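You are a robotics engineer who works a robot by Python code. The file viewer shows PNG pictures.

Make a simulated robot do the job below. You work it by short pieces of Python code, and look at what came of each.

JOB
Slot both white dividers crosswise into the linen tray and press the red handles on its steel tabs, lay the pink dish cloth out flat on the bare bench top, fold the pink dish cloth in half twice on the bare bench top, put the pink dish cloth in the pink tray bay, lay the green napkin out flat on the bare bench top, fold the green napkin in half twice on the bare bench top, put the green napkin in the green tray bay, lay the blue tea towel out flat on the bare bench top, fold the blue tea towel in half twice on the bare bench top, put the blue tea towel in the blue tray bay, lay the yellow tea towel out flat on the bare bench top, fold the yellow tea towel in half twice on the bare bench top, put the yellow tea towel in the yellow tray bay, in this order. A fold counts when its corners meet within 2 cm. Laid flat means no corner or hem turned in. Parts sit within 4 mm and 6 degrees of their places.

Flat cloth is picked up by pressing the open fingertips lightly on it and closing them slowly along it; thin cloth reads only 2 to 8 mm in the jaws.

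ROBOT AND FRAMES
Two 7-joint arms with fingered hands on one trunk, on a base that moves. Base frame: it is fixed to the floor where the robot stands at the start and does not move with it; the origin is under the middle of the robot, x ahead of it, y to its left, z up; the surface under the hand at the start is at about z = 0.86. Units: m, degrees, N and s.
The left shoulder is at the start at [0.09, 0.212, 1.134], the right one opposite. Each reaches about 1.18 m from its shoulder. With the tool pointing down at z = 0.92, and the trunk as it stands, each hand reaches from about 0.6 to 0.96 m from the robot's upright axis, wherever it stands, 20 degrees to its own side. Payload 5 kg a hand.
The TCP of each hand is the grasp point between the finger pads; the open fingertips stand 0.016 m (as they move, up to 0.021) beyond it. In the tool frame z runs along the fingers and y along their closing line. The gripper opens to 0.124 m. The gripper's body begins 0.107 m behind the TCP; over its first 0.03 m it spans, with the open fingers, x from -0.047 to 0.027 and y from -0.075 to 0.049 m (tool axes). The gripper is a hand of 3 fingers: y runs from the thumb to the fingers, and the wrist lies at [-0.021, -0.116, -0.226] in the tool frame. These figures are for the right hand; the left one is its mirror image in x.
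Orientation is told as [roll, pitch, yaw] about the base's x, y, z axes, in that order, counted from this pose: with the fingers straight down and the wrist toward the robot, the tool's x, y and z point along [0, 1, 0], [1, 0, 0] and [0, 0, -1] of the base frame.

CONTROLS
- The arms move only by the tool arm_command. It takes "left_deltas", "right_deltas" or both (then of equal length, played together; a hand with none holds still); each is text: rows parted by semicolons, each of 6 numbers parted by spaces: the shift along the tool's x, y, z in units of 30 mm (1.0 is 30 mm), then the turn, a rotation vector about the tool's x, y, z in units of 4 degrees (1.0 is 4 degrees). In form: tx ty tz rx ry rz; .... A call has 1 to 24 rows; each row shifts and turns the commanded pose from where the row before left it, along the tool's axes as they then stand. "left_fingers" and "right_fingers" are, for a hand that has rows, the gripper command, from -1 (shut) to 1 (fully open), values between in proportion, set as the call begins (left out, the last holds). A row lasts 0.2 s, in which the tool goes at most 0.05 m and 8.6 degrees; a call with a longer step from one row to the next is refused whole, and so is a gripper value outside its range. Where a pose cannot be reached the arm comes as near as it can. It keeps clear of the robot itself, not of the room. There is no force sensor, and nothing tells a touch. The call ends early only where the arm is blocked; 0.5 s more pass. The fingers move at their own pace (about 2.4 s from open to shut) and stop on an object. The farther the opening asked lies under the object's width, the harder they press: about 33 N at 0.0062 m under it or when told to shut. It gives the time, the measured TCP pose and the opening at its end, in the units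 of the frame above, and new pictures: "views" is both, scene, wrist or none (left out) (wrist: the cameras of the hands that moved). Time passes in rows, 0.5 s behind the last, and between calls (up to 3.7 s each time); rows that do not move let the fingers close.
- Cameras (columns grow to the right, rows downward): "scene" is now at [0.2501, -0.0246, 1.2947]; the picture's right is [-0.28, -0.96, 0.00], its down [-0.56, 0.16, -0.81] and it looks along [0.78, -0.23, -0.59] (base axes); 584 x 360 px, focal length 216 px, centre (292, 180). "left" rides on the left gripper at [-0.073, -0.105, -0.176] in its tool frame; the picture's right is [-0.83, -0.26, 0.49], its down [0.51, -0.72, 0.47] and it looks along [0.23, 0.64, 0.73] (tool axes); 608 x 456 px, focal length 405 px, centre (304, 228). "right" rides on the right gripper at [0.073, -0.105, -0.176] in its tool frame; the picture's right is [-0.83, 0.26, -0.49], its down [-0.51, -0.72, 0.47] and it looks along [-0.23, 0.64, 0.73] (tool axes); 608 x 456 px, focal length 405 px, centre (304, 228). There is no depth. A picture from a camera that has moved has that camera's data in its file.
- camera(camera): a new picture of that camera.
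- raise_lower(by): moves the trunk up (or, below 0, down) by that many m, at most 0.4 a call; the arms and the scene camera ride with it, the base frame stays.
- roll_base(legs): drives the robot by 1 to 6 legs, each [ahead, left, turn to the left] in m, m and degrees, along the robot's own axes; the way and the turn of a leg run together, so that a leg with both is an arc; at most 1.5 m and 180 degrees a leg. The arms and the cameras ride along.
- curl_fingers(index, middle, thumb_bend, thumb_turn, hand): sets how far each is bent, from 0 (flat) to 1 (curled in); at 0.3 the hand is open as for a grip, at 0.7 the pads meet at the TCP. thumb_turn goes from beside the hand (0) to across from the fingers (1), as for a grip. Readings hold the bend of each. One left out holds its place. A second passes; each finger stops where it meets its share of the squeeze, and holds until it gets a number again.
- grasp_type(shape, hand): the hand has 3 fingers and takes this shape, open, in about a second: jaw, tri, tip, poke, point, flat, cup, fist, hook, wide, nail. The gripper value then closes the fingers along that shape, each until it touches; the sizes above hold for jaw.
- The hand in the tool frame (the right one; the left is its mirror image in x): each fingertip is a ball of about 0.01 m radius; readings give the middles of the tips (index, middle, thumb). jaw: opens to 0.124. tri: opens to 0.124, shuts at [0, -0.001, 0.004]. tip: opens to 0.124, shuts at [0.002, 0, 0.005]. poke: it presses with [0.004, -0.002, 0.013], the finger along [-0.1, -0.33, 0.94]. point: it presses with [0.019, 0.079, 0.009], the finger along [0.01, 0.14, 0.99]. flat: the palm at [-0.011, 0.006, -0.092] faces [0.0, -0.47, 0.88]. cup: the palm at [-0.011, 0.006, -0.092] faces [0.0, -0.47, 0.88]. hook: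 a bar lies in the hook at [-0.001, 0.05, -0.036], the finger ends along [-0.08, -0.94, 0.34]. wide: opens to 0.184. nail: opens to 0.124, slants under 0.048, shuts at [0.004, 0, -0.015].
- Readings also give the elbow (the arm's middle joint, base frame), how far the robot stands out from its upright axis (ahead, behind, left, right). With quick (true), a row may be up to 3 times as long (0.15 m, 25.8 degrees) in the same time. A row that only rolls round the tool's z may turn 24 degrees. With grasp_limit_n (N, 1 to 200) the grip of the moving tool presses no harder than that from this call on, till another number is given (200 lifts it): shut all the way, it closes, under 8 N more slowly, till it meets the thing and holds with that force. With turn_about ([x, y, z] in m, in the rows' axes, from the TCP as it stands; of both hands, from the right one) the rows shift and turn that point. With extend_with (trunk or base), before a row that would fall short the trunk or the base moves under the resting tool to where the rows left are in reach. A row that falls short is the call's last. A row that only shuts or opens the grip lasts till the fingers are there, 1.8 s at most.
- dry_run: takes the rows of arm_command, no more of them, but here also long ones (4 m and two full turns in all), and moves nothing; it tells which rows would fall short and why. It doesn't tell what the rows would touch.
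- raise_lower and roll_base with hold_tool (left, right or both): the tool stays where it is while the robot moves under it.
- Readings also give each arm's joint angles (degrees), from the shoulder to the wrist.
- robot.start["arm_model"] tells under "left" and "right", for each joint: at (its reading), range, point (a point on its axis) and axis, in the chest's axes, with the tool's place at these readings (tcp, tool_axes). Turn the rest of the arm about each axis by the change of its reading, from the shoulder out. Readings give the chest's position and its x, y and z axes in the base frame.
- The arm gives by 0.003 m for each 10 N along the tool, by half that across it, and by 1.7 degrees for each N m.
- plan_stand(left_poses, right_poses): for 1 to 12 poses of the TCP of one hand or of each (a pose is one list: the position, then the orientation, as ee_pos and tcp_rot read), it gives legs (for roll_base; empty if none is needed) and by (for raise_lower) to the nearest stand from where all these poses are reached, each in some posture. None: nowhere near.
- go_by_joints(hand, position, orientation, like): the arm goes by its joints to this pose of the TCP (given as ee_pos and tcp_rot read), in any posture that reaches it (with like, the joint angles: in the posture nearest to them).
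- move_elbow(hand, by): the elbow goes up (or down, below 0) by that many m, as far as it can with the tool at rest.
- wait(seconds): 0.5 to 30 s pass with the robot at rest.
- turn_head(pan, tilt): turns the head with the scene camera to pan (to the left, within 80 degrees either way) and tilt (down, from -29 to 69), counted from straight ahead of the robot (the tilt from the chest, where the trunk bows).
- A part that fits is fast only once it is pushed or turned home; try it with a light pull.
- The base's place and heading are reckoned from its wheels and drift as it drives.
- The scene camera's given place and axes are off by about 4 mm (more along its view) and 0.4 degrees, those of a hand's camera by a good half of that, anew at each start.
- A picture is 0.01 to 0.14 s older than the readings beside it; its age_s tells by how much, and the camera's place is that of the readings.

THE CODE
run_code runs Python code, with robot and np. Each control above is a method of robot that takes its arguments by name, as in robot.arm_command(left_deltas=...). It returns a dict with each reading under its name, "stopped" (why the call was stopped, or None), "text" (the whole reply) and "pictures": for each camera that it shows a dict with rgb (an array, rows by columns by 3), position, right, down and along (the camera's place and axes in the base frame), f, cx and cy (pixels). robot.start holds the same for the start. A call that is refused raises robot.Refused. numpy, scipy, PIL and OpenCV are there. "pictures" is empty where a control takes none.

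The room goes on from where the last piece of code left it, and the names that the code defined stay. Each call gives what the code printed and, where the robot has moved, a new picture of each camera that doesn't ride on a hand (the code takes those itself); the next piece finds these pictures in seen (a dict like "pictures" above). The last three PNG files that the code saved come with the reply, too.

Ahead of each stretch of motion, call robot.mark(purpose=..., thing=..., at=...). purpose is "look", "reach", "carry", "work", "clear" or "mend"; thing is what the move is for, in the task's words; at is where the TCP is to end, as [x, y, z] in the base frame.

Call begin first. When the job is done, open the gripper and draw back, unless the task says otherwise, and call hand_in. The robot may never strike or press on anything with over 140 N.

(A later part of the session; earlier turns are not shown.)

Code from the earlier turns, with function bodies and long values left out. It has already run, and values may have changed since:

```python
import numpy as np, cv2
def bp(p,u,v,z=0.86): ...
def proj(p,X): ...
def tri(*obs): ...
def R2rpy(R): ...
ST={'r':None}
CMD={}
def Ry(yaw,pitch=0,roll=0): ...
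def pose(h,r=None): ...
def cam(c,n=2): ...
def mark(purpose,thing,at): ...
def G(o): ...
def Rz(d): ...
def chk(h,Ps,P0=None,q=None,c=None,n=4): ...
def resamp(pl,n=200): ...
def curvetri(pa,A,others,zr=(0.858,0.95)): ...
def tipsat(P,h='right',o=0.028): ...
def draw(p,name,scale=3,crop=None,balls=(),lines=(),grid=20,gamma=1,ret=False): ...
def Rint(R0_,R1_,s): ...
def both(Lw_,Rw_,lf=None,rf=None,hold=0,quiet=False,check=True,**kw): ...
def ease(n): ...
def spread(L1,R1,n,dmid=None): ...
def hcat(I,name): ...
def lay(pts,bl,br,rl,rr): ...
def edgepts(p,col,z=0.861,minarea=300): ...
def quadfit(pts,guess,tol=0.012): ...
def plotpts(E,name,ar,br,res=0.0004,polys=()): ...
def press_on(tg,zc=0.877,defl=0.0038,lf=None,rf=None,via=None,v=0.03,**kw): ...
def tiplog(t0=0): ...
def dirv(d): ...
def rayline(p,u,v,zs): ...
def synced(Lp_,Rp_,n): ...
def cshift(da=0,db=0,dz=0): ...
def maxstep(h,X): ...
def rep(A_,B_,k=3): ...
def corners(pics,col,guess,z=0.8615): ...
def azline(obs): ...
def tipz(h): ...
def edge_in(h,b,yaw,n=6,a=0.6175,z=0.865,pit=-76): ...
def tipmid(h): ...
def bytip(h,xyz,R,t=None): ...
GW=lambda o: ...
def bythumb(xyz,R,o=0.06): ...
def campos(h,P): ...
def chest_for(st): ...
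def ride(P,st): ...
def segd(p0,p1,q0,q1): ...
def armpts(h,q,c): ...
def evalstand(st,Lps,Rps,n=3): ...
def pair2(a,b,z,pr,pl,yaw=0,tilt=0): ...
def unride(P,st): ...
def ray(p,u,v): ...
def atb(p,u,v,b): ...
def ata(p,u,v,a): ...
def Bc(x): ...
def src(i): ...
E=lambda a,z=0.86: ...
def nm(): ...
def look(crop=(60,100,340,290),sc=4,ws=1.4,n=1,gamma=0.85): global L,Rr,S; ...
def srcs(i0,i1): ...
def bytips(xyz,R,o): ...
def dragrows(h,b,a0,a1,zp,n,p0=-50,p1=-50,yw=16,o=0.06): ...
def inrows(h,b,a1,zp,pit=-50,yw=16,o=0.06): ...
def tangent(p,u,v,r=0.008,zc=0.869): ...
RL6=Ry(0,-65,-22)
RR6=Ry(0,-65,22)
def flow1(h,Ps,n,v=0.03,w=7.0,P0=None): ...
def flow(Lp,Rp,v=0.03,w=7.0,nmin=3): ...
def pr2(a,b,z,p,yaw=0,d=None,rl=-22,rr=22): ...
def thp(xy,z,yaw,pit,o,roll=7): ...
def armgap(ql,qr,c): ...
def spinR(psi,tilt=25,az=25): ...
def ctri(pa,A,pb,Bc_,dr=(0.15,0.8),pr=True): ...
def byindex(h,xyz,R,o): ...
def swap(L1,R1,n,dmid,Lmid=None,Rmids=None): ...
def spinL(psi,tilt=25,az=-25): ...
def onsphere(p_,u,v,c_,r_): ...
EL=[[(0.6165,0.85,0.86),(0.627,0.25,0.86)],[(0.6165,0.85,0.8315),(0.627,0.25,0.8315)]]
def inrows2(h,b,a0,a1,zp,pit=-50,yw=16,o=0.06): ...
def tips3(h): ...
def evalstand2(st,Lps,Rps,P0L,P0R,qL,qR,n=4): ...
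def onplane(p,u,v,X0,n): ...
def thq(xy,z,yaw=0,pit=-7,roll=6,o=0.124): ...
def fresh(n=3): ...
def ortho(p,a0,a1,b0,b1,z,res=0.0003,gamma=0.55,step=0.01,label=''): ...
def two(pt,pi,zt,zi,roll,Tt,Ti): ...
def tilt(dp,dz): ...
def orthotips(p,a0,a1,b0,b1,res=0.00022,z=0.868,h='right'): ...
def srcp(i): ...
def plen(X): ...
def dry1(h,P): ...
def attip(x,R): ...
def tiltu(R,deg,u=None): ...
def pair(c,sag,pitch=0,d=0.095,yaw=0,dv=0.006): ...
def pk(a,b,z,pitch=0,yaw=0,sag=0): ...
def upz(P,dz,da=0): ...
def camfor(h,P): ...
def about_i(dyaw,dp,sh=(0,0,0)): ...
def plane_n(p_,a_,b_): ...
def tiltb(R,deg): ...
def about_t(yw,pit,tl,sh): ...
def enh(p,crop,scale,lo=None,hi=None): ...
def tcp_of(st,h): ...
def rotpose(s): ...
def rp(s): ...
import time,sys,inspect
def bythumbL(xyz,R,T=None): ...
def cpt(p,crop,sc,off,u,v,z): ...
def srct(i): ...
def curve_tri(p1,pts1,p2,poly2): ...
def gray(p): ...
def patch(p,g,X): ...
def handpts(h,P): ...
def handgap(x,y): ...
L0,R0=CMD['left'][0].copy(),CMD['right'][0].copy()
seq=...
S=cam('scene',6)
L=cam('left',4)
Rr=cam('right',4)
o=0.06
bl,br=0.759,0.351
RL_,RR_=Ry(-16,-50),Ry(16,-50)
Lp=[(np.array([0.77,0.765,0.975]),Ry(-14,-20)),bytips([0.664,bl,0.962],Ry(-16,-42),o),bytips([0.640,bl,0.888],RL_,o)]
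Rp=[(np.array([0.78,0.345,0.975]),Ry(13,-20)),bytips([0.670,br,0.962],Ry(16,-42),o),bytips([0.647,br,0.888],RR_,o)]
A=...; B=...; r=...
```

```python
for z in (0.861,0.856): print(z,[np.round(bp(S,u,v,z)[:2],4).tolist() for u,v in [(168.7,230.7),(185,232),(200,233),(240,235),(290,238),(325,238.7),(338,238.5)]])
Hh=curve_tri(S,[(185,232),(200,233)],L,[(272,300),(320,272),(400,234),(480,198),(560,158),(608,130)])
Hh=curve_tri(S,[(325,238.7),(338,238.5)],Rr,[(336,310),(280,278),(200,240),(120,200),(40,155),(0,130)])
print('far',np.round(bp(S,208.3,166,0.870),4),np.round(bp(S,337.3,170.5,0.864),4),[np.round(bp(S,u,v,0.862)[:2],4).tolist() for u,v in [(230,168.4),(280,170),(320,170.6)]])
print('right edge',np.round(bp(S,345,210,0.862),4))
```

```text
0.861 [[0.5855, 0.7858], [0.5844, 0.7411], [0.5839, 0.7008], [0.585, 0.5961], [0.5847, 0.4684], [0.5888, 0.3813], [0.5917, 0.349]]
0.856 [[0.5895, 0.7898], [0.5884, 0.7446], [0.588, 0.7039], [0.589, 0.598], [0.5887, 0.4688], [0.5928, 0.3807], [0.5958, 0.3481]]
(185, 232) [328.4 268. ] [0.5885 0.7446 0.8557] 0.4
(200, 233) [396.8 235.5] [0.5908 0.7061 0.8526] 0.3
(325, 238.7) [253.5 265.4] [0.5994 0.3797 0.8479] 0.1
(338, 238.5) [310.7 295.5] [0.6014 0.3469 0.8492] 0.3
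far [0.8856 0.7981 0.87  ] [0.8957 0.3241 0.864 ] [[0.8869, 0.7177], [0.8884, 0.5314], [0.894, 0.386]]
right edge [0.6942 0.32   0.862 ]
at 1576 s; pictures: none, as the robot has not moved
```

```python
RL5,RR5=Ry(-16,-65),Ry(16,-65); RLs,RRs=Ry(-16,-55),Ry(16,-55)
seqL=[(0.581,0.808,0.1),(0.587,0.816,0.45),(0.594,0.822,0.8),(0.599,0.826,1),(0.600,0.827,1)]
seqR=[(0.592,0.808,0.1),(0.598,0.816,0.45),(0.605,0.821,0.8),(0.609,0.824,1),(0.610,0.825,1)]
A=[bythumb([a,0.7705,z],Rint(RLs,RL5,f),0.06) for a,z,f in seqL]
B=[bythumb([a,0.339,z],Rint(RRs,RR5,f),0.06) for a,z,f in seqR]
mark('reach','yellow tea towel',B[-1][0])
r=both(A,B,quiet=True)
for h in ('left','right'): print(h,np.round(tipz(h),4).tolist())
L0,R0=CMD['left'],CMD['right']
sq=[(-0.001,0),(-0.002,0),(-0.004,0),(-0.006,0),(-0.007,0.001),(-0.008,0.002),(-0.008,0.003),(-0.008,0.004),(-0.008,0.005)]
A=[(L0[0]+[da,-0.001,dz-0.001],L0[1]) for da,dz in sq]
B=[(R0[0]+[da,0.001,dz],R0[1]) for da,dz in sq]
r=both(A,B,lf=-1,rf=-1,grasp_limit_n=12,quiet=True)
for h in ('left','right'): print(h,np.round(tipz(h),4).tolist(),ST['r'][h+'_bend'],np.round(CMD[h][0],4))
Sa=cam('scene',4); La=cam('left',2); Ra=cam('right',2)
hcat([draw(La,None,scale=4,crop=(260,240,460,380),grid=20,gamma=0.7,ret=True),draw(Ra,None,scale=4,crop=(160,240,360,380),grid=20,gamma=0.7,ret=True)],nm())
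draw(Sa,nm(),scale=6.5,crop=(140,150,380,260),grid=10,gamma=0.9)
```

```text
left [[0.6329, 0.7546, 0.9013], [0.6391, 0.7763, 0.8985], [0.5998, 0.7714, 0.8274]]
right [[0.6431, 0.3571, 0.8961], [0.6494, 0.3354, 0.8965], [0.6118, 0.3401, 0.8236]]
left [[0.6113, 0.7558, 0.8728], [0.6186, 0.7772, 0.875], [0.6022, 0.7667, 0.8535]] [0.7, 0.7, 0.66, 1.0] [0.606  0.7655 0.8694]
right [[0.6227, 0.3553, 0.8726], [0.6285, 0.3327, 0.8712], [0.6147, 0.3457, 0.8516]] [0.68, 0.7, 0.69, 1.0] [0.616  0.344  0.8684]
at 1583 s; pictures: scene, p34.png, p35.png
```

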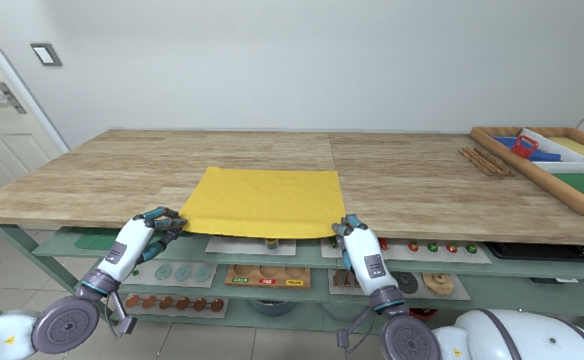

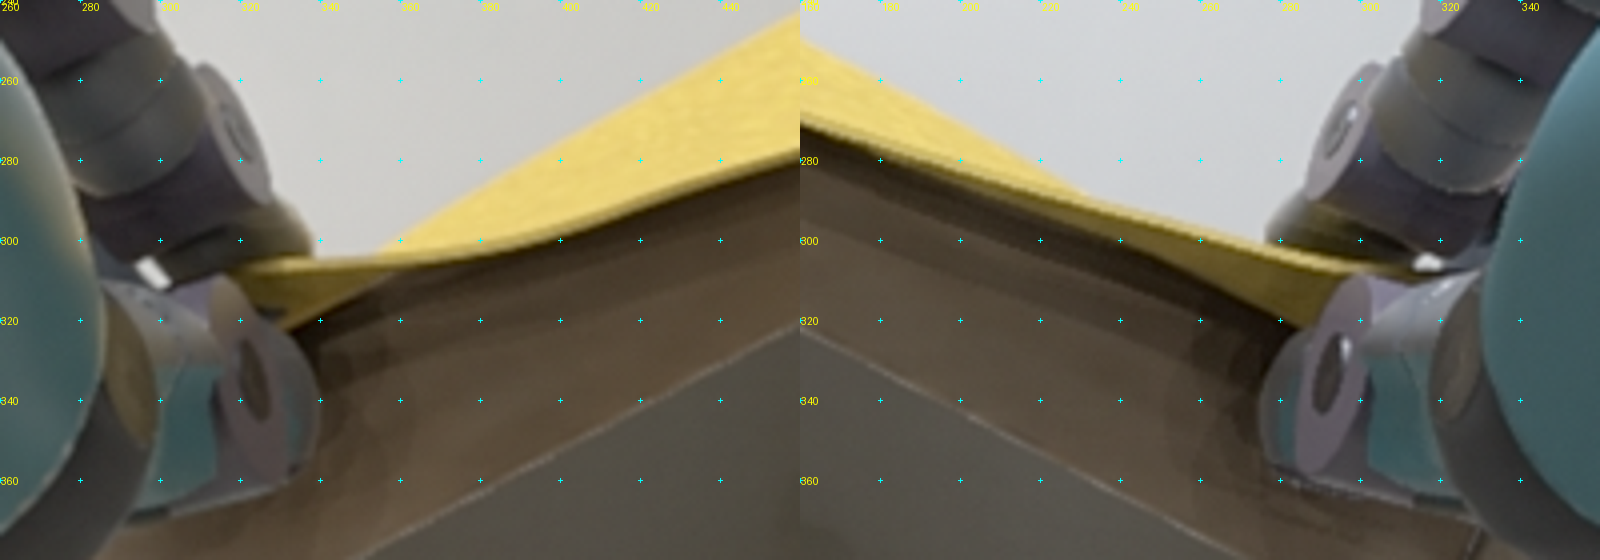

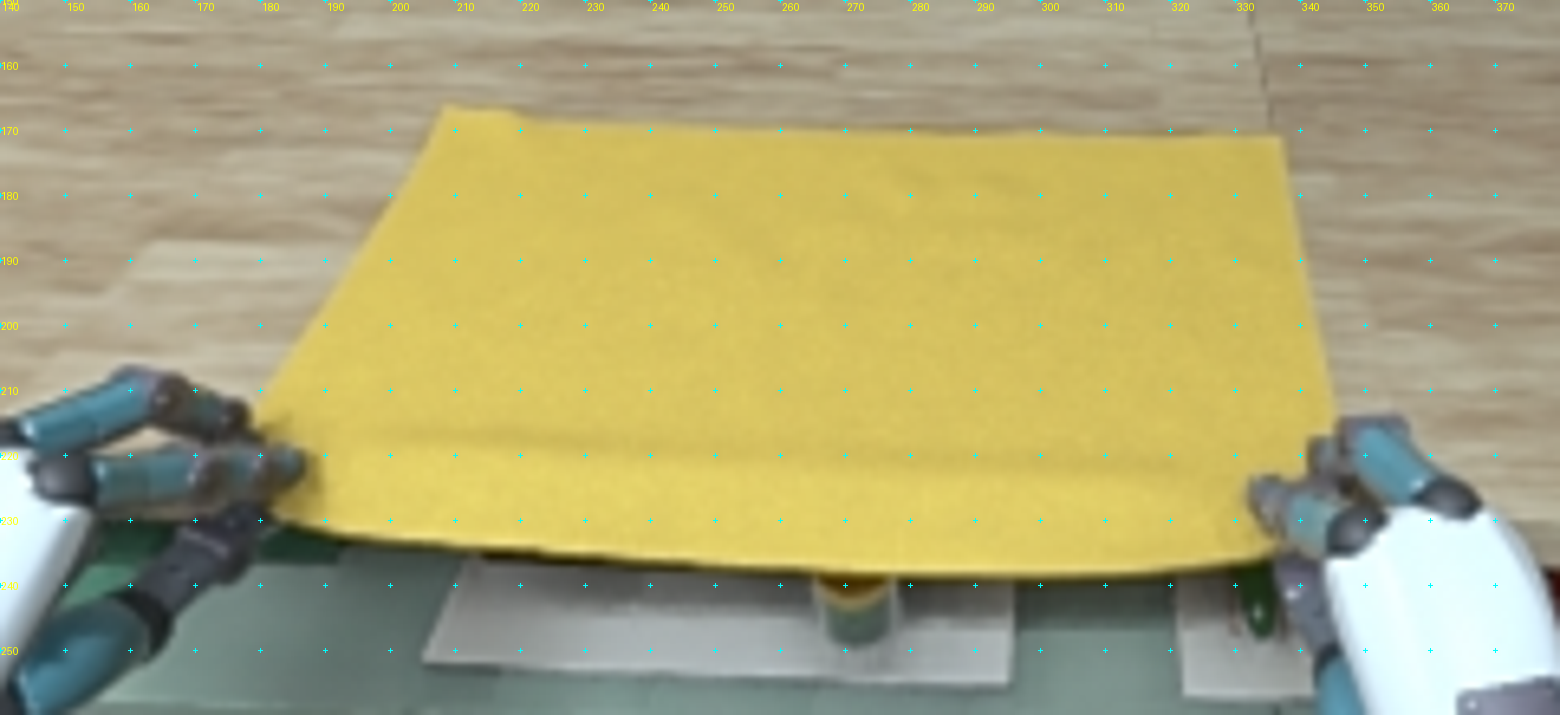

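```python
mark('work','yellow tea towel',[0.873,0.349,0.899])
pts=[(0.610,0.897),(0.654,0.937),(0.729,0.965),(0.795,0.942),(0.838,0.905)]
pit=[-60,-42,-16,6,21]; fr=[0.1,0.3,0.6,0.85,1]
bL0,bR0=CMD['left'][0][1],CMD['right'][0][1]
Lp=[(np.array([a,bL0+(0.769-bL0)*f,z]),Ry(-16+6*f,p,-9*f)) for (a,z),p,f in zip(pts,pit,fr)]
Rp=[(np.array([a+0.010+0.003*f,bR0+(0.3475-bR0)*f,z]),Ry(16-6*f,p,9*f)) for (a,z),p,f in zip(pts,pit,fr)]
A,B=synced(Lp,Rp,18)
r=both(A,B,lf=-1,rf=-1,grasp_limit_n=12)
S=cam('scene',4); L=cam('left',4); Rr=cam('right',4)
draw(S,nm(),scale=7,crop=(170,130,370,215),grid=10,gamma=0.9)
hcat([draw(L,None,scale=3,crop=(260,180,560,456),grid=20,gamma=0.9,ret=True),draw(Rr,None,scale=3,crop=(60,180,360,456),grid=20,gamma=0.9,ret=True)],nm())
hcat([ortho(L,0.78,0.92,0.68,0.82,0.863,res=0.0002,gamma=1),ortho(Rr,0.78,0.92,0.29,0.43,0.863,res=0.0002,gamma=1)],nm())
```

```text
t 1587.4 stopped: None base [-0.0186  0.4221 -0.    ] chest z 1.1453
  left [0.8394 0.7661 0.9069] [ -8.9  21.  -10. ] open 0.0 elb [0.4  0.98 1.14] q [124  50 -89  75  93 -74  19] err [ 1.4 -2.9  1.9]
  right [0.8503 0.3476 0.9009] [ 8.9 21.   9.8] open 0.0 elb [ 0.5  -0.01  1.13] q [123  31 -88  77  85 -75  41] err [-0.7  0.1 -4.1]
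at 1588 s; pictures: scene, p36.png, p37.png, p38.png
```

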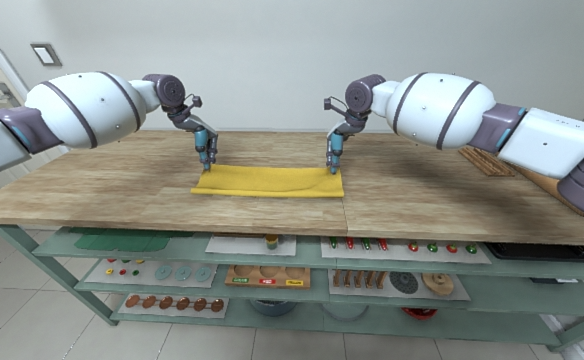

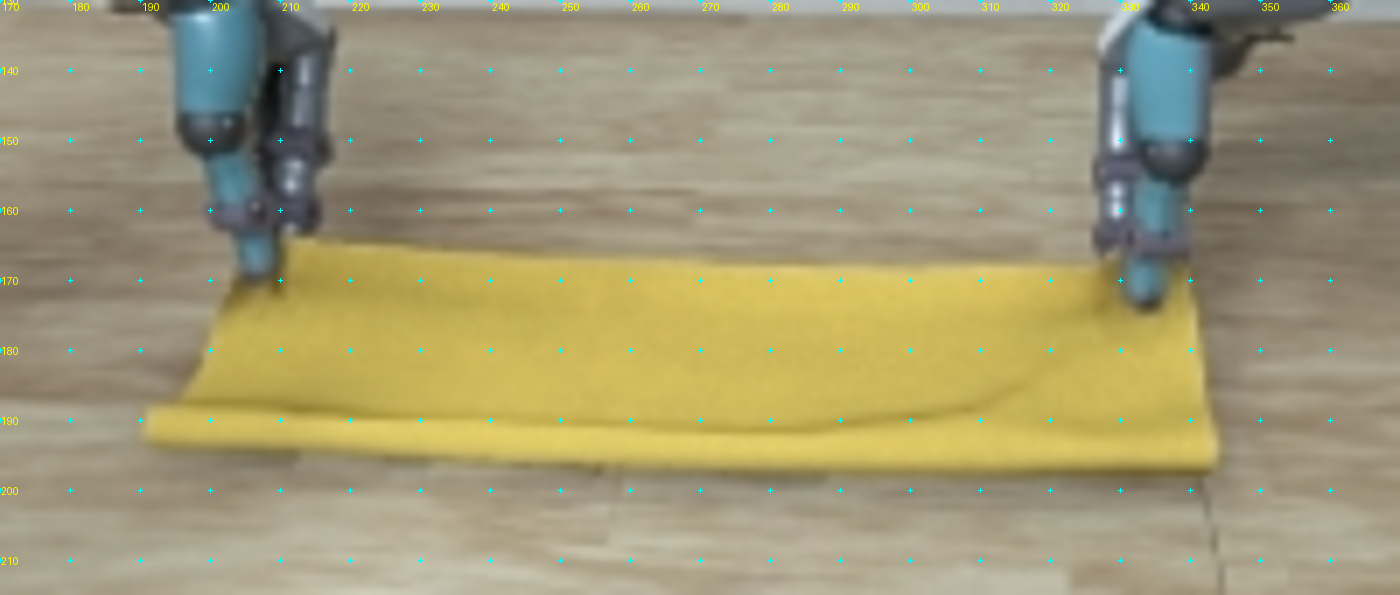

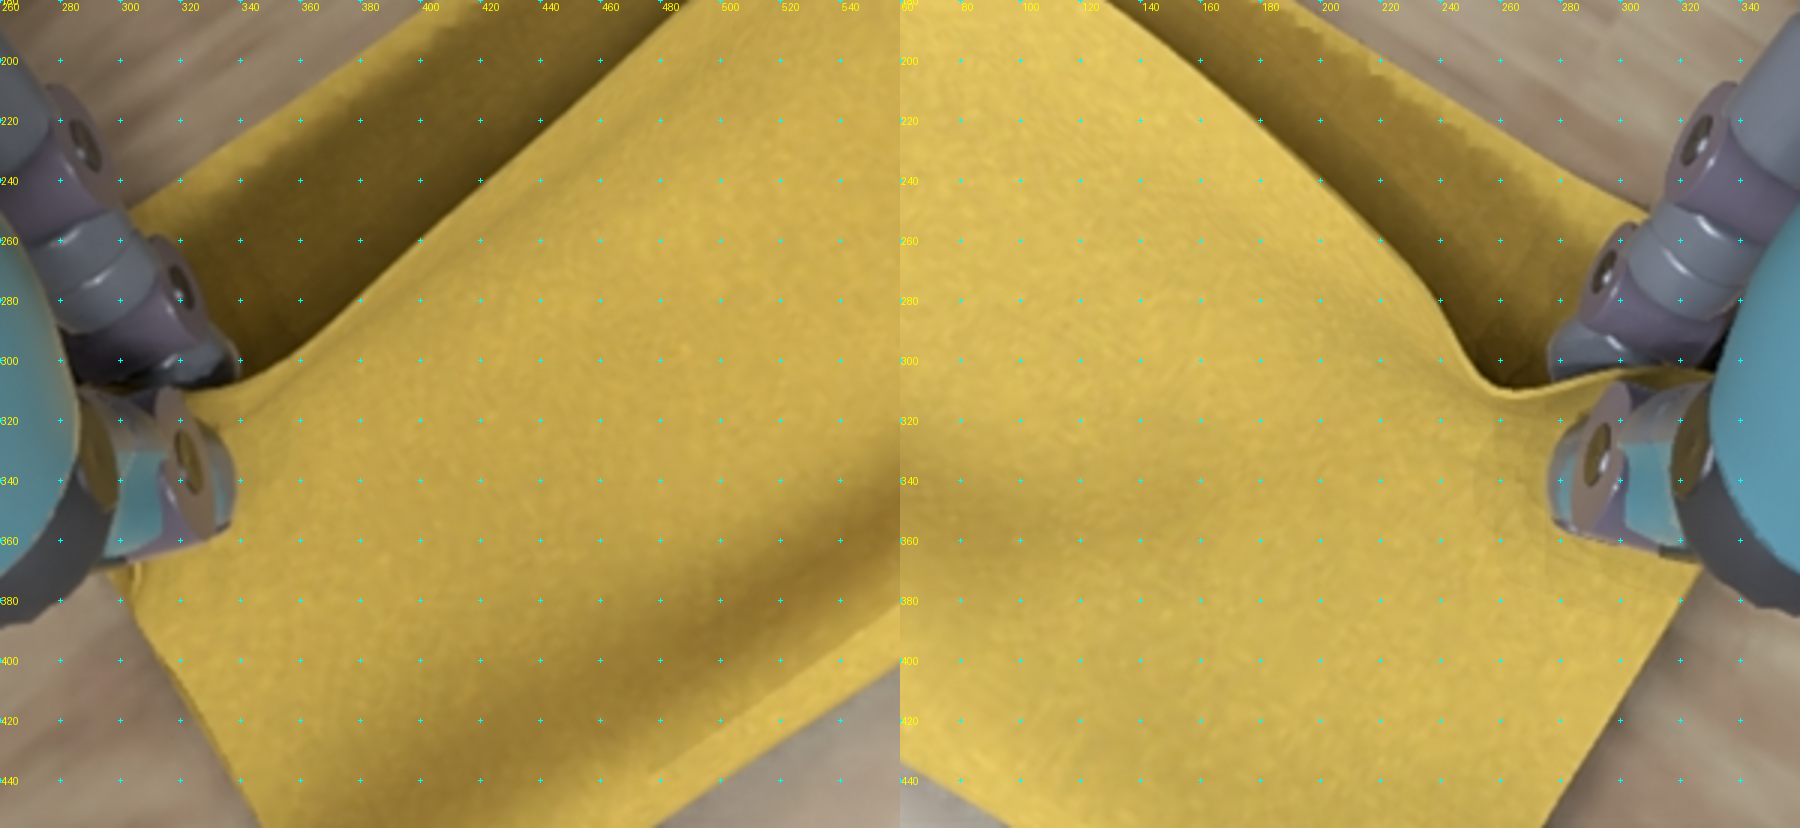

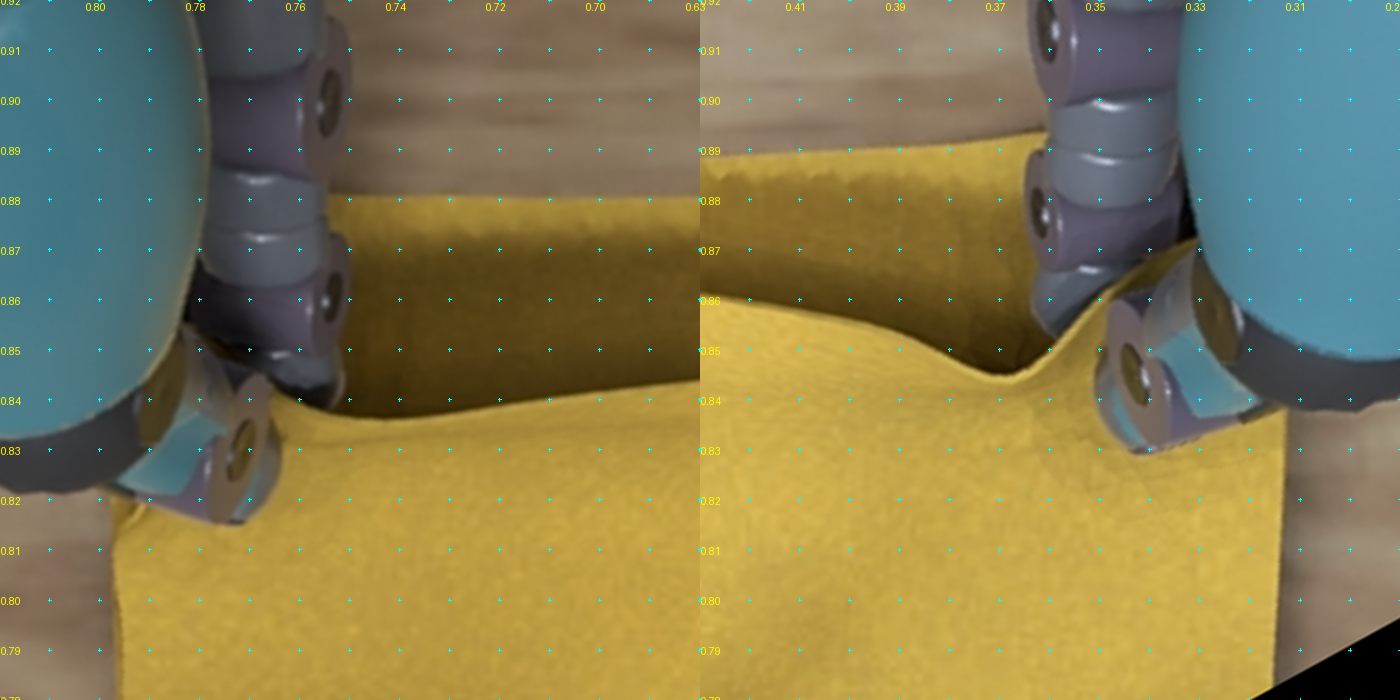

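```python
A=[(np.array([a,b,z]),Ry(-10,21,-9)) for a,b,z in [(0.844,0.7705,0.902),(0.852,0.7715,0.899),(0.856,0.772,0.898)]]
B=[(np.array([a,b,z]),Ry(10,21,9)) for a,b,z in [(0.858,0.3485,0.904),(0.868,0.3495,0.902),(0.873,0.350,0.901)]]
r=both(A,B,quiet=True)
mark('clear','yellow tea towel',[0.873,0.35,0.956])
L0,R0=CMD['left'],CMD['right']
seq=[((0,0,0),20),((0,0,0),19),((0,0,0),17),((0,0,0.001),15),((0,0,0.001),14),((0.002,0,0.004),13),((0.004,0,0.014),11),((0.004,0,0.032),8),((0.0,0,0.055),4)]
r=both([(L0[0]+np.array(d),Ry(-10,p,-p*0.45)) for d,p in seq],[(R0[0]+np.array(d),Ry(10,p,p*0.45)) for d,p in seq],lf=GW(0.09),rf=G(0.09))
S=cam('scene',4); L=cam('left',5); Rr=cam('right',5)
draw(S,nm(),scale=7,crop=(170,130,370,215),grid=10,gamma=0.9)
hcat([ortho(L,0.78,0.92,0.68,0.82,0.865,res=0.0002,gamma=1.1),ortho(Rr,0.78,0.92,0.29,0.43,0.865,res=0.0002,gamma=1.1)],nm())
```

```text
t 1591.7 stopped: None base [-0.0187  0.4221 -0.    ] chest z 1.1424
  left [0.8547 0.7704 0.9558] [-1.7  4.2 -9.8] open 0.0882 elb [0.37 1.01 1.15] q [127  56 -88  87  80 -64  24] err [-1.3 -1.6  2.8]
  right [0.8731 0.35   0.9562] [ 1.9  4.  10. ] open 0.088 elb [ 0.49 -0.03  1.16] q [128  34 -89  87  71 -69  47] err [ 0.1 -0.   0.2]
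at 1592 s; pictures: scene, p39.png, p0.png
```

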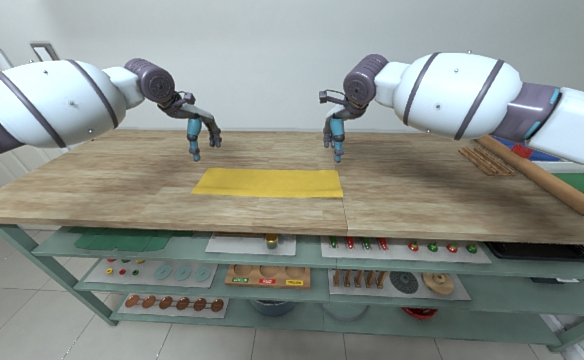

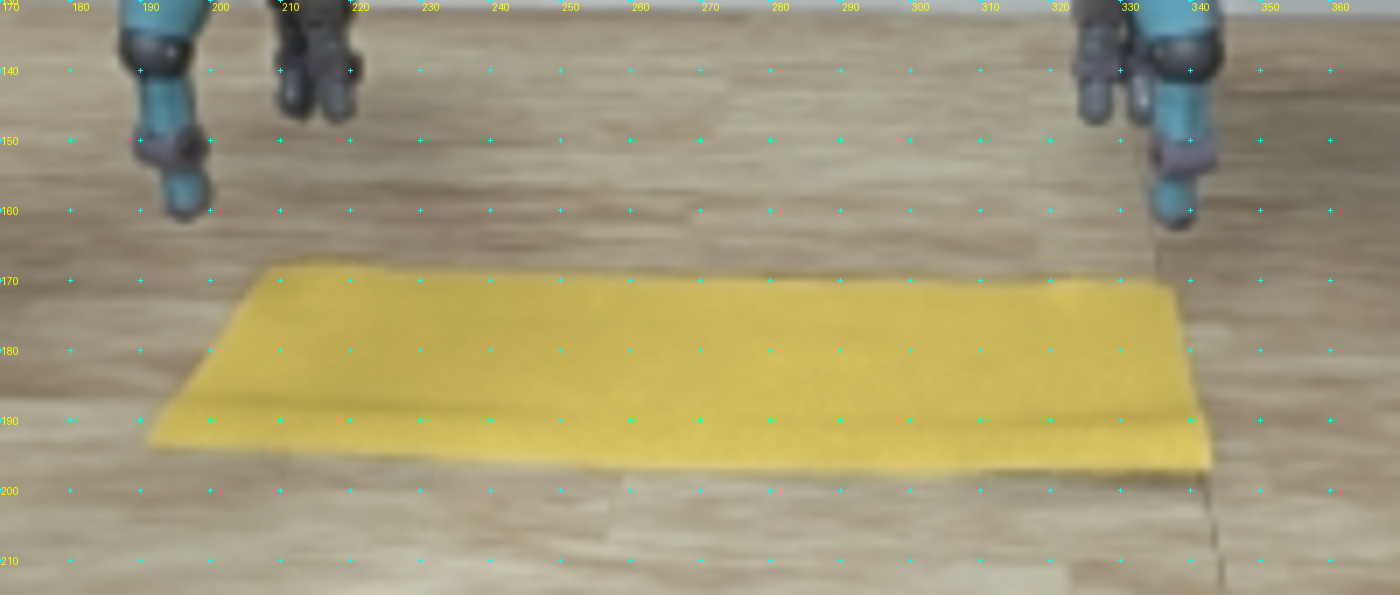

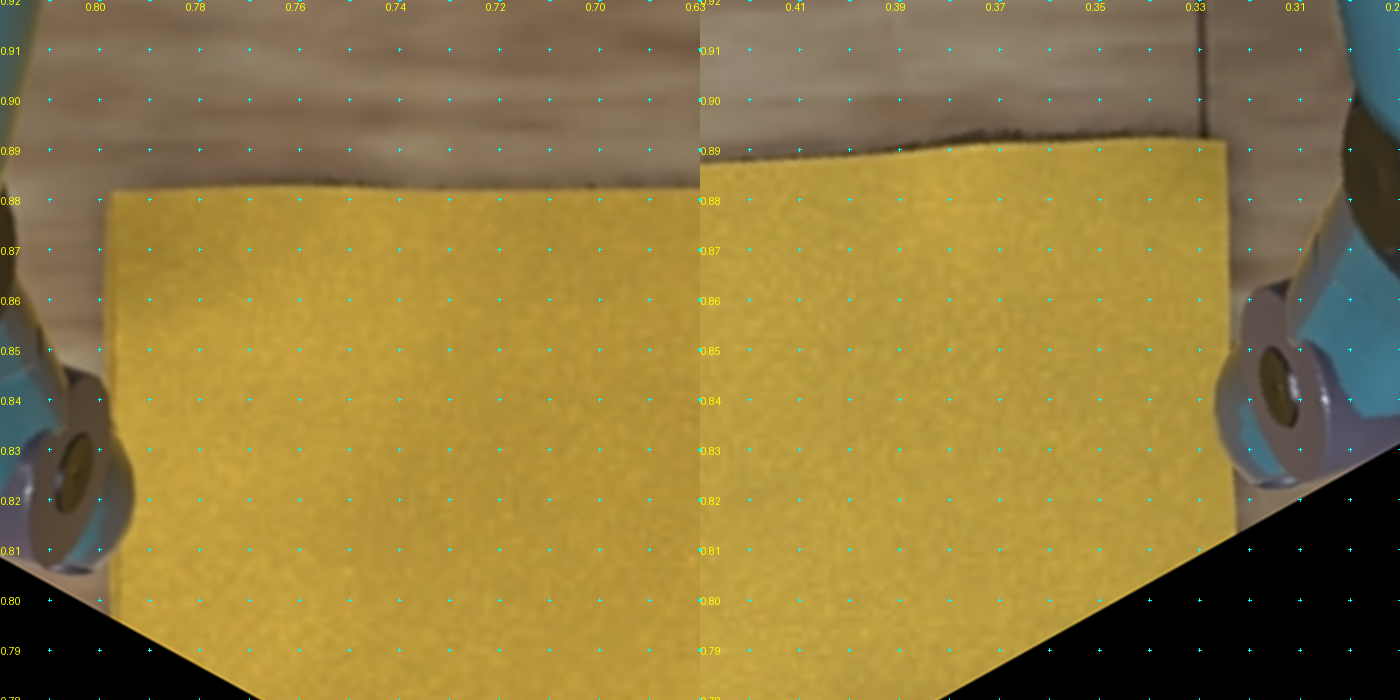

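```python
nL=tangent(S,191,193.5,0.006,0.867); nR=tangent(S,343,197,0.006,0.867); print(nL,nR)
ac=(0.882+0.892+nL[0]+nR[0]-0.012)/4; print('centre a',ac)
ctr=np.array([ac,0.5505]); y0=-88.5
Rl=Ry(y0,0,0); T1=np.array([ctr[0]+0.002,ctr[1],0.872])
P0=CMD['left']
A=[(P0[0]*(1-s)+T1*s+[0,0,0.03*np.sin(np.pi*s**1.5)],Rint(P0[1],Rl,min(1,s*1.08))) for s in ease(15)]
Rp=[(np.array([0.75,0.27,0.975]),Ry(5,-15,12)),(np.array([0.635,0.22,0.925]),Ry(0,-45,22))]
_,B=synced(None,Rp,15)
mark('reach','yellow tea towel',[T1[0],T1[1],0.85])
r=both(A,B,lf=1,rf=G(0.06),quiet=True)
print(np.round(tipz('left'),4).tolist(),ST['r']['left_opening'])
if r is not None and ST['r']['left_opening']>0.175:
    mark('work','yellow tea towel',[0.833,0.485,0.85])
    P0=CMD['left']; zp=0.8495; p0=P0[0][:2].copy()
    A=[(np.r_[p0,0.859],P0[1]),(np.r_[p0,zp],P0[1])]
    for s in ease(19):
        A.append((np.array([p0[0]+(0.853-p0[0])*min(1,s*1.3),p0[1]+(0.485-p0[1])*s**1.3,zp]),Ry(y0+88.8*s,0,0)))
    A+=[(np.array([0.853-0.018*s,0.485,zp]),Ry(y0+88.8+0.7*s,0,0)) for s in (0.3,0.75,1.0)]
    r=both(A,None)
    look(crop=(200,120,360,250),sc=7,n=3)
```

```text
[0.7328 0.795 ] [0.7484 0.3194]
centre a 0.8108000000000001
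[[0.8069, 0.4474, 0.891], [0.8318, 0.4486, 0.8903], [0.8106, 0.651, 0.8931]] 0.1829
t 1601.0 stopped: None base [-0.0186  0.4222 -0.    ] chest z 1.1455
  left [0.8363 0.4852 0.8521] [-0.1 -0.3  0.8] open 0.184 elb [0.48 0.88 1.11] q [120  35 -92  97  52 -71  70] err [1.3 0.2 2.6]
  right [0.6339 0.2205 0.9235] [ 22.2 -45.   -0.4] open 0.0598 elb [ 0.18 -0.25  1.07] q [ 92  79 -82 140 -24 -45 114] err [-1.1  0.5 -1.5]
at 1601 s; pictures: scene, p1.png, p2.png
```

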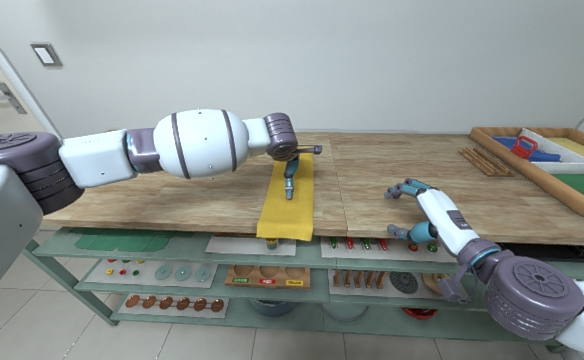

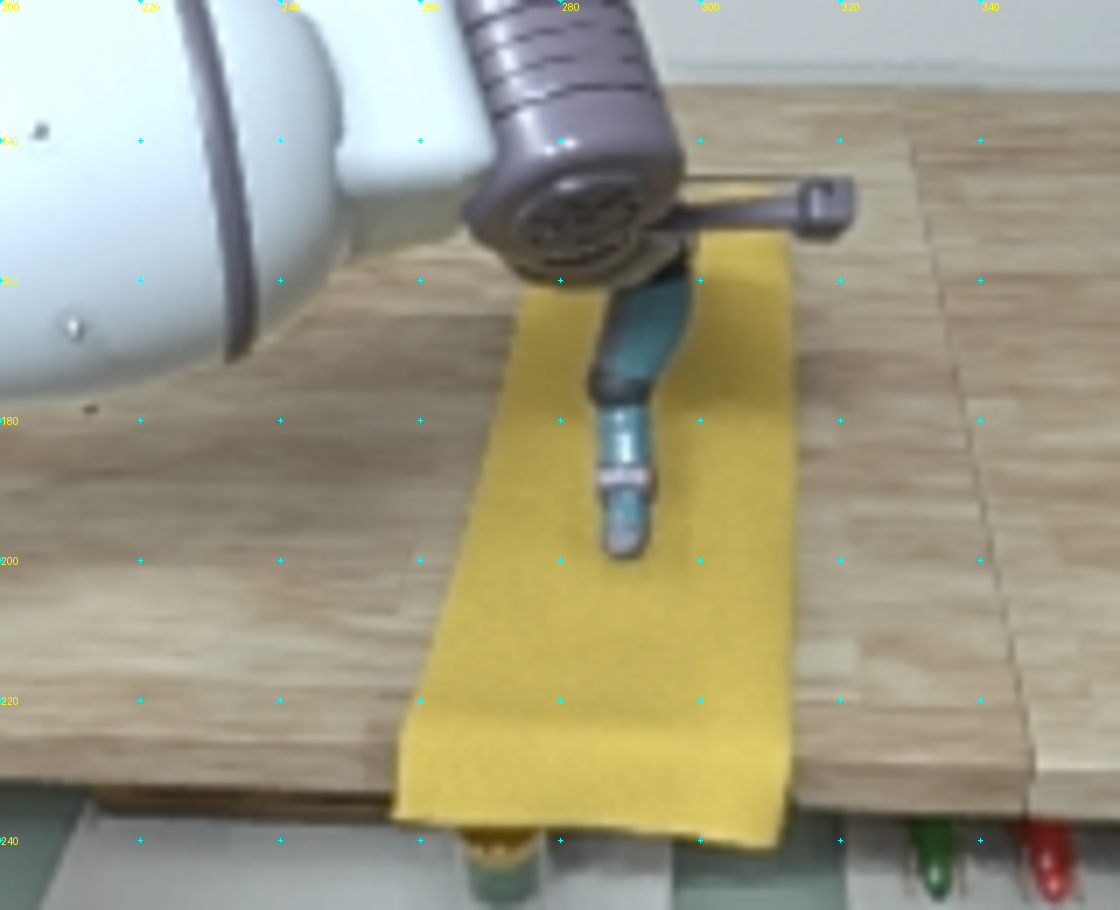

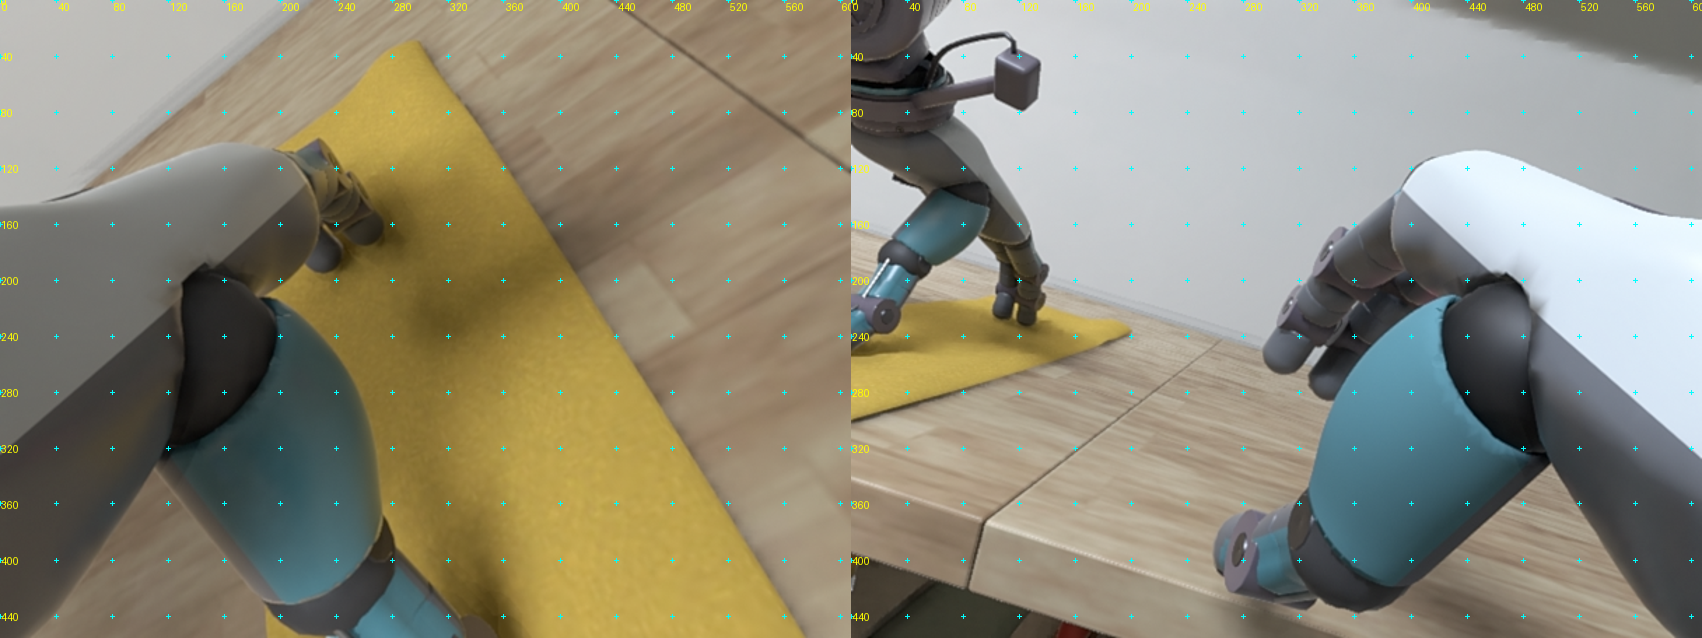

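```python
for z in (0.858,0.850): print(z,[np.round(bp(S,u,v,z)[:2],4).tolist() for u,v in [(256.3,236.7),(280,238),(311,241)]])
print('sides',[np.round(bp(S,u,v,0.864)[:2],4).tolist() for u,v in [(258,222),(265,200),(274.5,163),(313,220),(314,190),(313,155)]])
FRc,e=tri((L,299,29),(Rr,199,235)); print('far right',np.round(FRc,4),e, np.round(bp(L,299,29,0.866),4))
```

```text
0.858 [[0.5866, 0.5549], [0.5868, 0.494], [0.5832, 0.4156]]
0.85 [[0.593, 0.5571], [0.5932, 0.4951], [0.5895, 0.4153]]
sides [[0.6311, 0.5591], [0.7212, 0.5563], [0.9356, 0.5584], [0.649, 0.411], [0.78, 0.4078], [1.0071, 0.4112]]
far right [1.0535 0.4165 0.869 ] [array([-0.3,  2.5]), array([ 1. , -0.5])] [1.0626 0.4153 0.866 ]
at 1601 s; pictures: none, as the robot has not moved
```

```python
P0=CMD['left']
A=[(P0[0]+[da,0,dz_],P0[1]) for da,dz_ in ((0.004,0),(0.010,0),(0.0125,0),(0.0125,0.002),(0.0125,0.010),(0.011,0.027),(0.005,0.05))]
r=both(A,None,quiet=True)
S3=cam('scene',6)
Lp=[(np.array([0.735,0.51,0.96]),Ry(1,-18,-10)),(np.array([0.640,0.535,0.945]),Ry(0,-52,-20)),(np.array([0.592,0.538,0.91]),Ry(0,-66,-23)),bythumb([0.567,0.536,0.833],Ry(0,-67,-23))]
Rp=[(np.array([0.62,0.30,0.92]),Ry(0,-54,22)),(np.array([0.596,0.38,0.90]),Ry(0,-61,22)),bythumb([0.569,0.429,0.833],RR6)]
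A,B=flow(Lp,Rp,v=0.025)
mark('reach','yellow tea towel',A[-1][0])
r=both(A,B,lf=GW(0.06))
L=cam('left',4); Rr=cam('right',4); S=cam('scene',4)
draw(S3,nm(),scale=14,crop=(245,205,330,250),grid=5,gamma=0.9)
hcat([draw(L,None,scale=3,crop=(250,180,560,420),gamma=0.8,grid=20,ret=True),draw(Rr,None,scale=3,crop=(50,180,360,420),gamma=0.8,grid=20,ret=True)],nm())
print(R2rpy(RL6),R2rpy(RR6))
```

```text
t 1607.4 stopped: None base [-0.0186  0.4222 -0.    ] chest z 1.1463
  left [0.5823 0.5383 0.8722] [-22.9 -67.2  -0. ] open 0.0603 elb [0.25 1.05 0.98] q [ 85  65 -98 137 -69 -68 123] err [1.9 1.1 0.4]
  right [0.5869 0.4264 0.8703] [ 22.2 -64.9  -0.2] open 0.0598 elb [ 0.32 -0.12  0.89] q [ 79  47 -91 135 -60 -72 106] err [ 3.1 -1.4 -1. ]
[-22. -65.   0.] [ 22. -65.  -0.]
at 1607 s; pictures: scene, p3.png, p4.png
```

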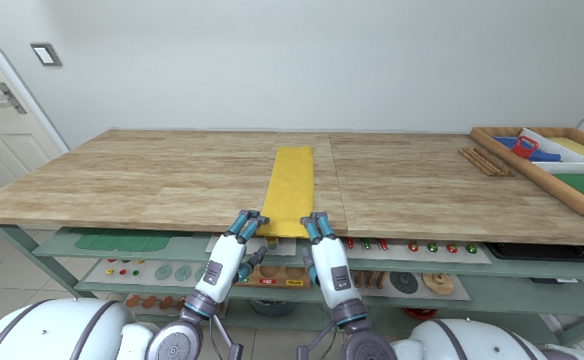

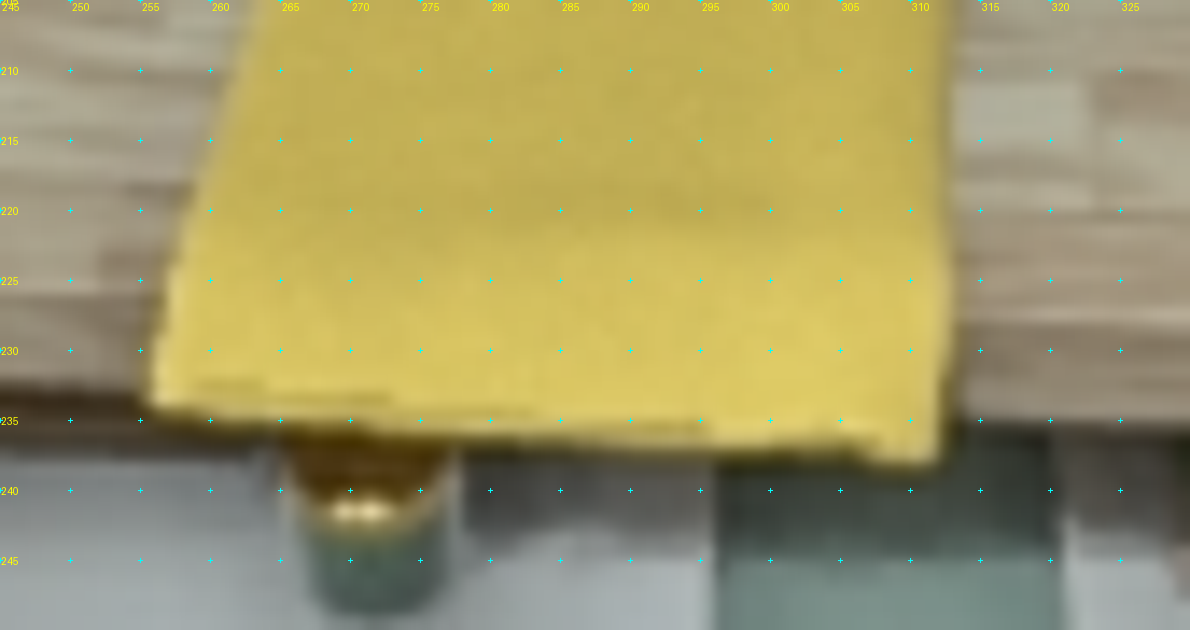

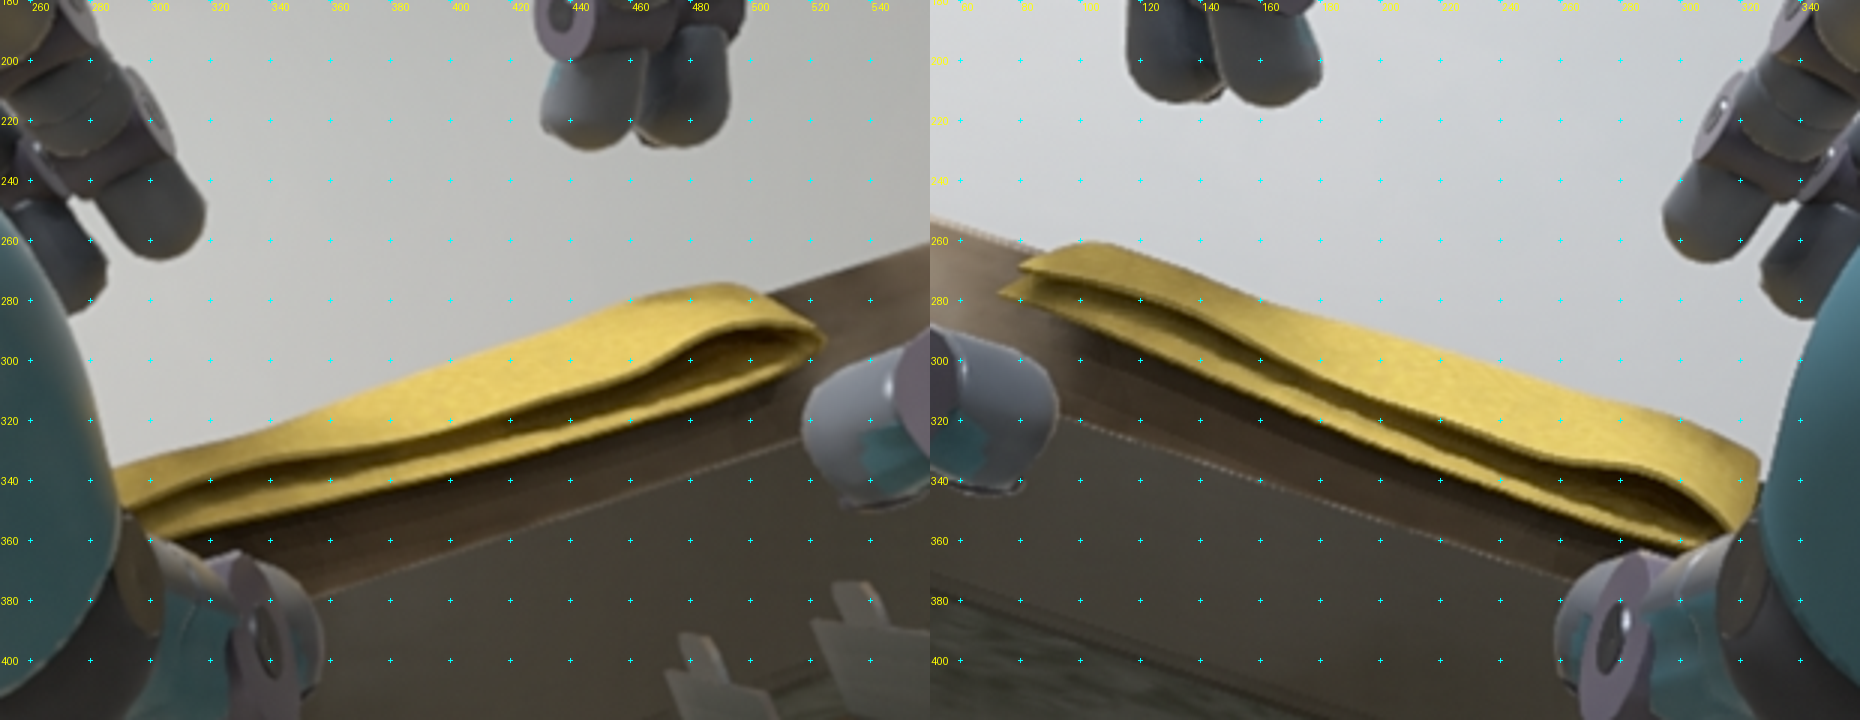

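```python
XB,e=tri((S3,255.3,234.2),(Rr,72.5,277.5)); print('B',np.round(XB,4),np.round(e,1).tolist())
XT,e=tri((S3,256,232),(Rr,79.5,269)); print('T',np.round(XT,4),np.round(e,1).tolist())
XK,e=tri((S3,312,238),(L,525,294)); print('K',np.round(XK,4),np.round(e,1).tolist())
print('far',[np.round(bp(S,u,v,0.866)[:2],4).tolist() for u,v in [(278,146.5),(312.5,147)]])
draw(S,nm(),scale=12,crop=(255,135,335,200),grid=5,gamma=0.9)
```

```text
B [0.601  0.5607 0.8482] [[0.1, -0.1], [-0.8, -0.2]]
T [0.6032 0.5595 0.8539] [[-0.1, 0.1], [0.7, 0.1]]
K [0.6007 0.4135 0.8469] [[-0.3, -0.2], [1.8, 0.0]]
far [[1.0673, 0.5621], [1.0719, 0.4136]]
at 1607 s; pictures: p5.png
```

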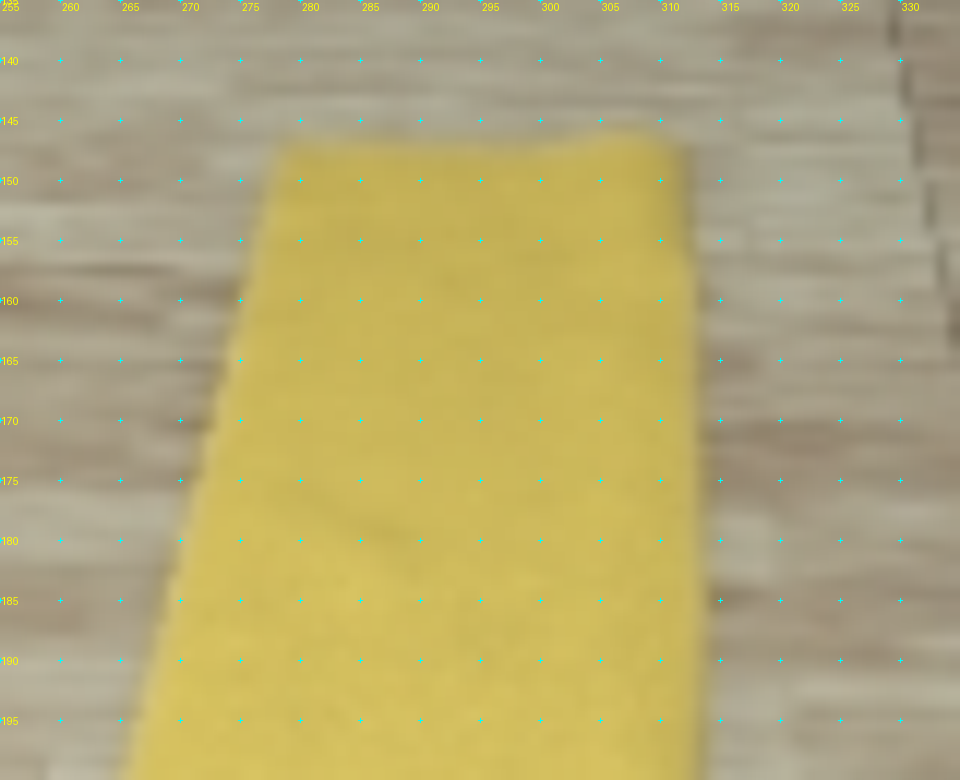

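```python
bl,br=0.539,0.4335
A=[bythumb([0.573,0.537,0.829],RL6),bythumb([0.587,bl,0.827],RL6),bythumb([0.601,bl,0.827],RL6),bythumb([0.605,bl,0.829],RL6)]
B=[bythumb([0.575,0.431,0.830],RR6),bythumb([0.589,br,0.828],RR6),bythumb([0.601,br,0.828],RR6),bythumb([0.605,br,0.828],RR6)]
mark('reach','yellow tea towel',A[-1][0])
r=both(A,B,quiet=True)
L0,R0=CMD['left'],CMD['right']
A=[(L0[0]+[da,0,dz],L0[1]) for da,dz in [(0.001,0),(0.001,0.0),(0.0,0.001),(-0.002,0.002),(-0.004,0.002),(-0.005,0.002),(-0.005,0.003),(-0.006,0.004),(-0.006,0.005)]]
B=[(R0[0]+[da,0,dz],R0[1]) for da,dz in [(0.0,0),(0.0,0),(-0.001,0),(-0.002,0),(-0.003,0.0),(-0.004,0.0),(-0.004,0.001),(-0.005,0.002),(-0.005,0.003)]]
r=both(A,B,lf=-1,rf=-1,grasp_limit_n=12,quiet=True)
for h in ('left','right'): print(h,np.round(tipz(h),4).tolist(),ST['r'][h+'_bend'],np.round(pose(h)[0],4))
S=cam('scene',3); L=cam('left',3); Rr=cam('right',3)
draw(S,nm(),scale=7,crop=(220,140,350,260),grid=10,gamma=0.9)
hcat([draw(L,None,scale=3,crop=(250,180,560,400),gamma=0.8,grid=20,ret=True),draw(Rr,None,scale=3,crop=(50,180,360,400),gamma=0.8,grid=20,ret=True)],nm())
```

```text
left [[0.6146, 0.5295, 0.8755], [0.6245, 0.5525, 0.8717], [0.6068, 0.5368, 0.857]] [0.71, 0.71, 0.64, 1.0] [0.6142 0.5396 0.8744]
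right [[0.618, 0.4389, 0.8738], [0.6269, 0.4166, 0.8718], [0.6141, 0.4326, 0.8559]] [0.69, 0.71, 0.7, 1.0] [0.6148 0.43   0.8708]
at 1613 s; pictures: scene, p6.png, p7.png
```

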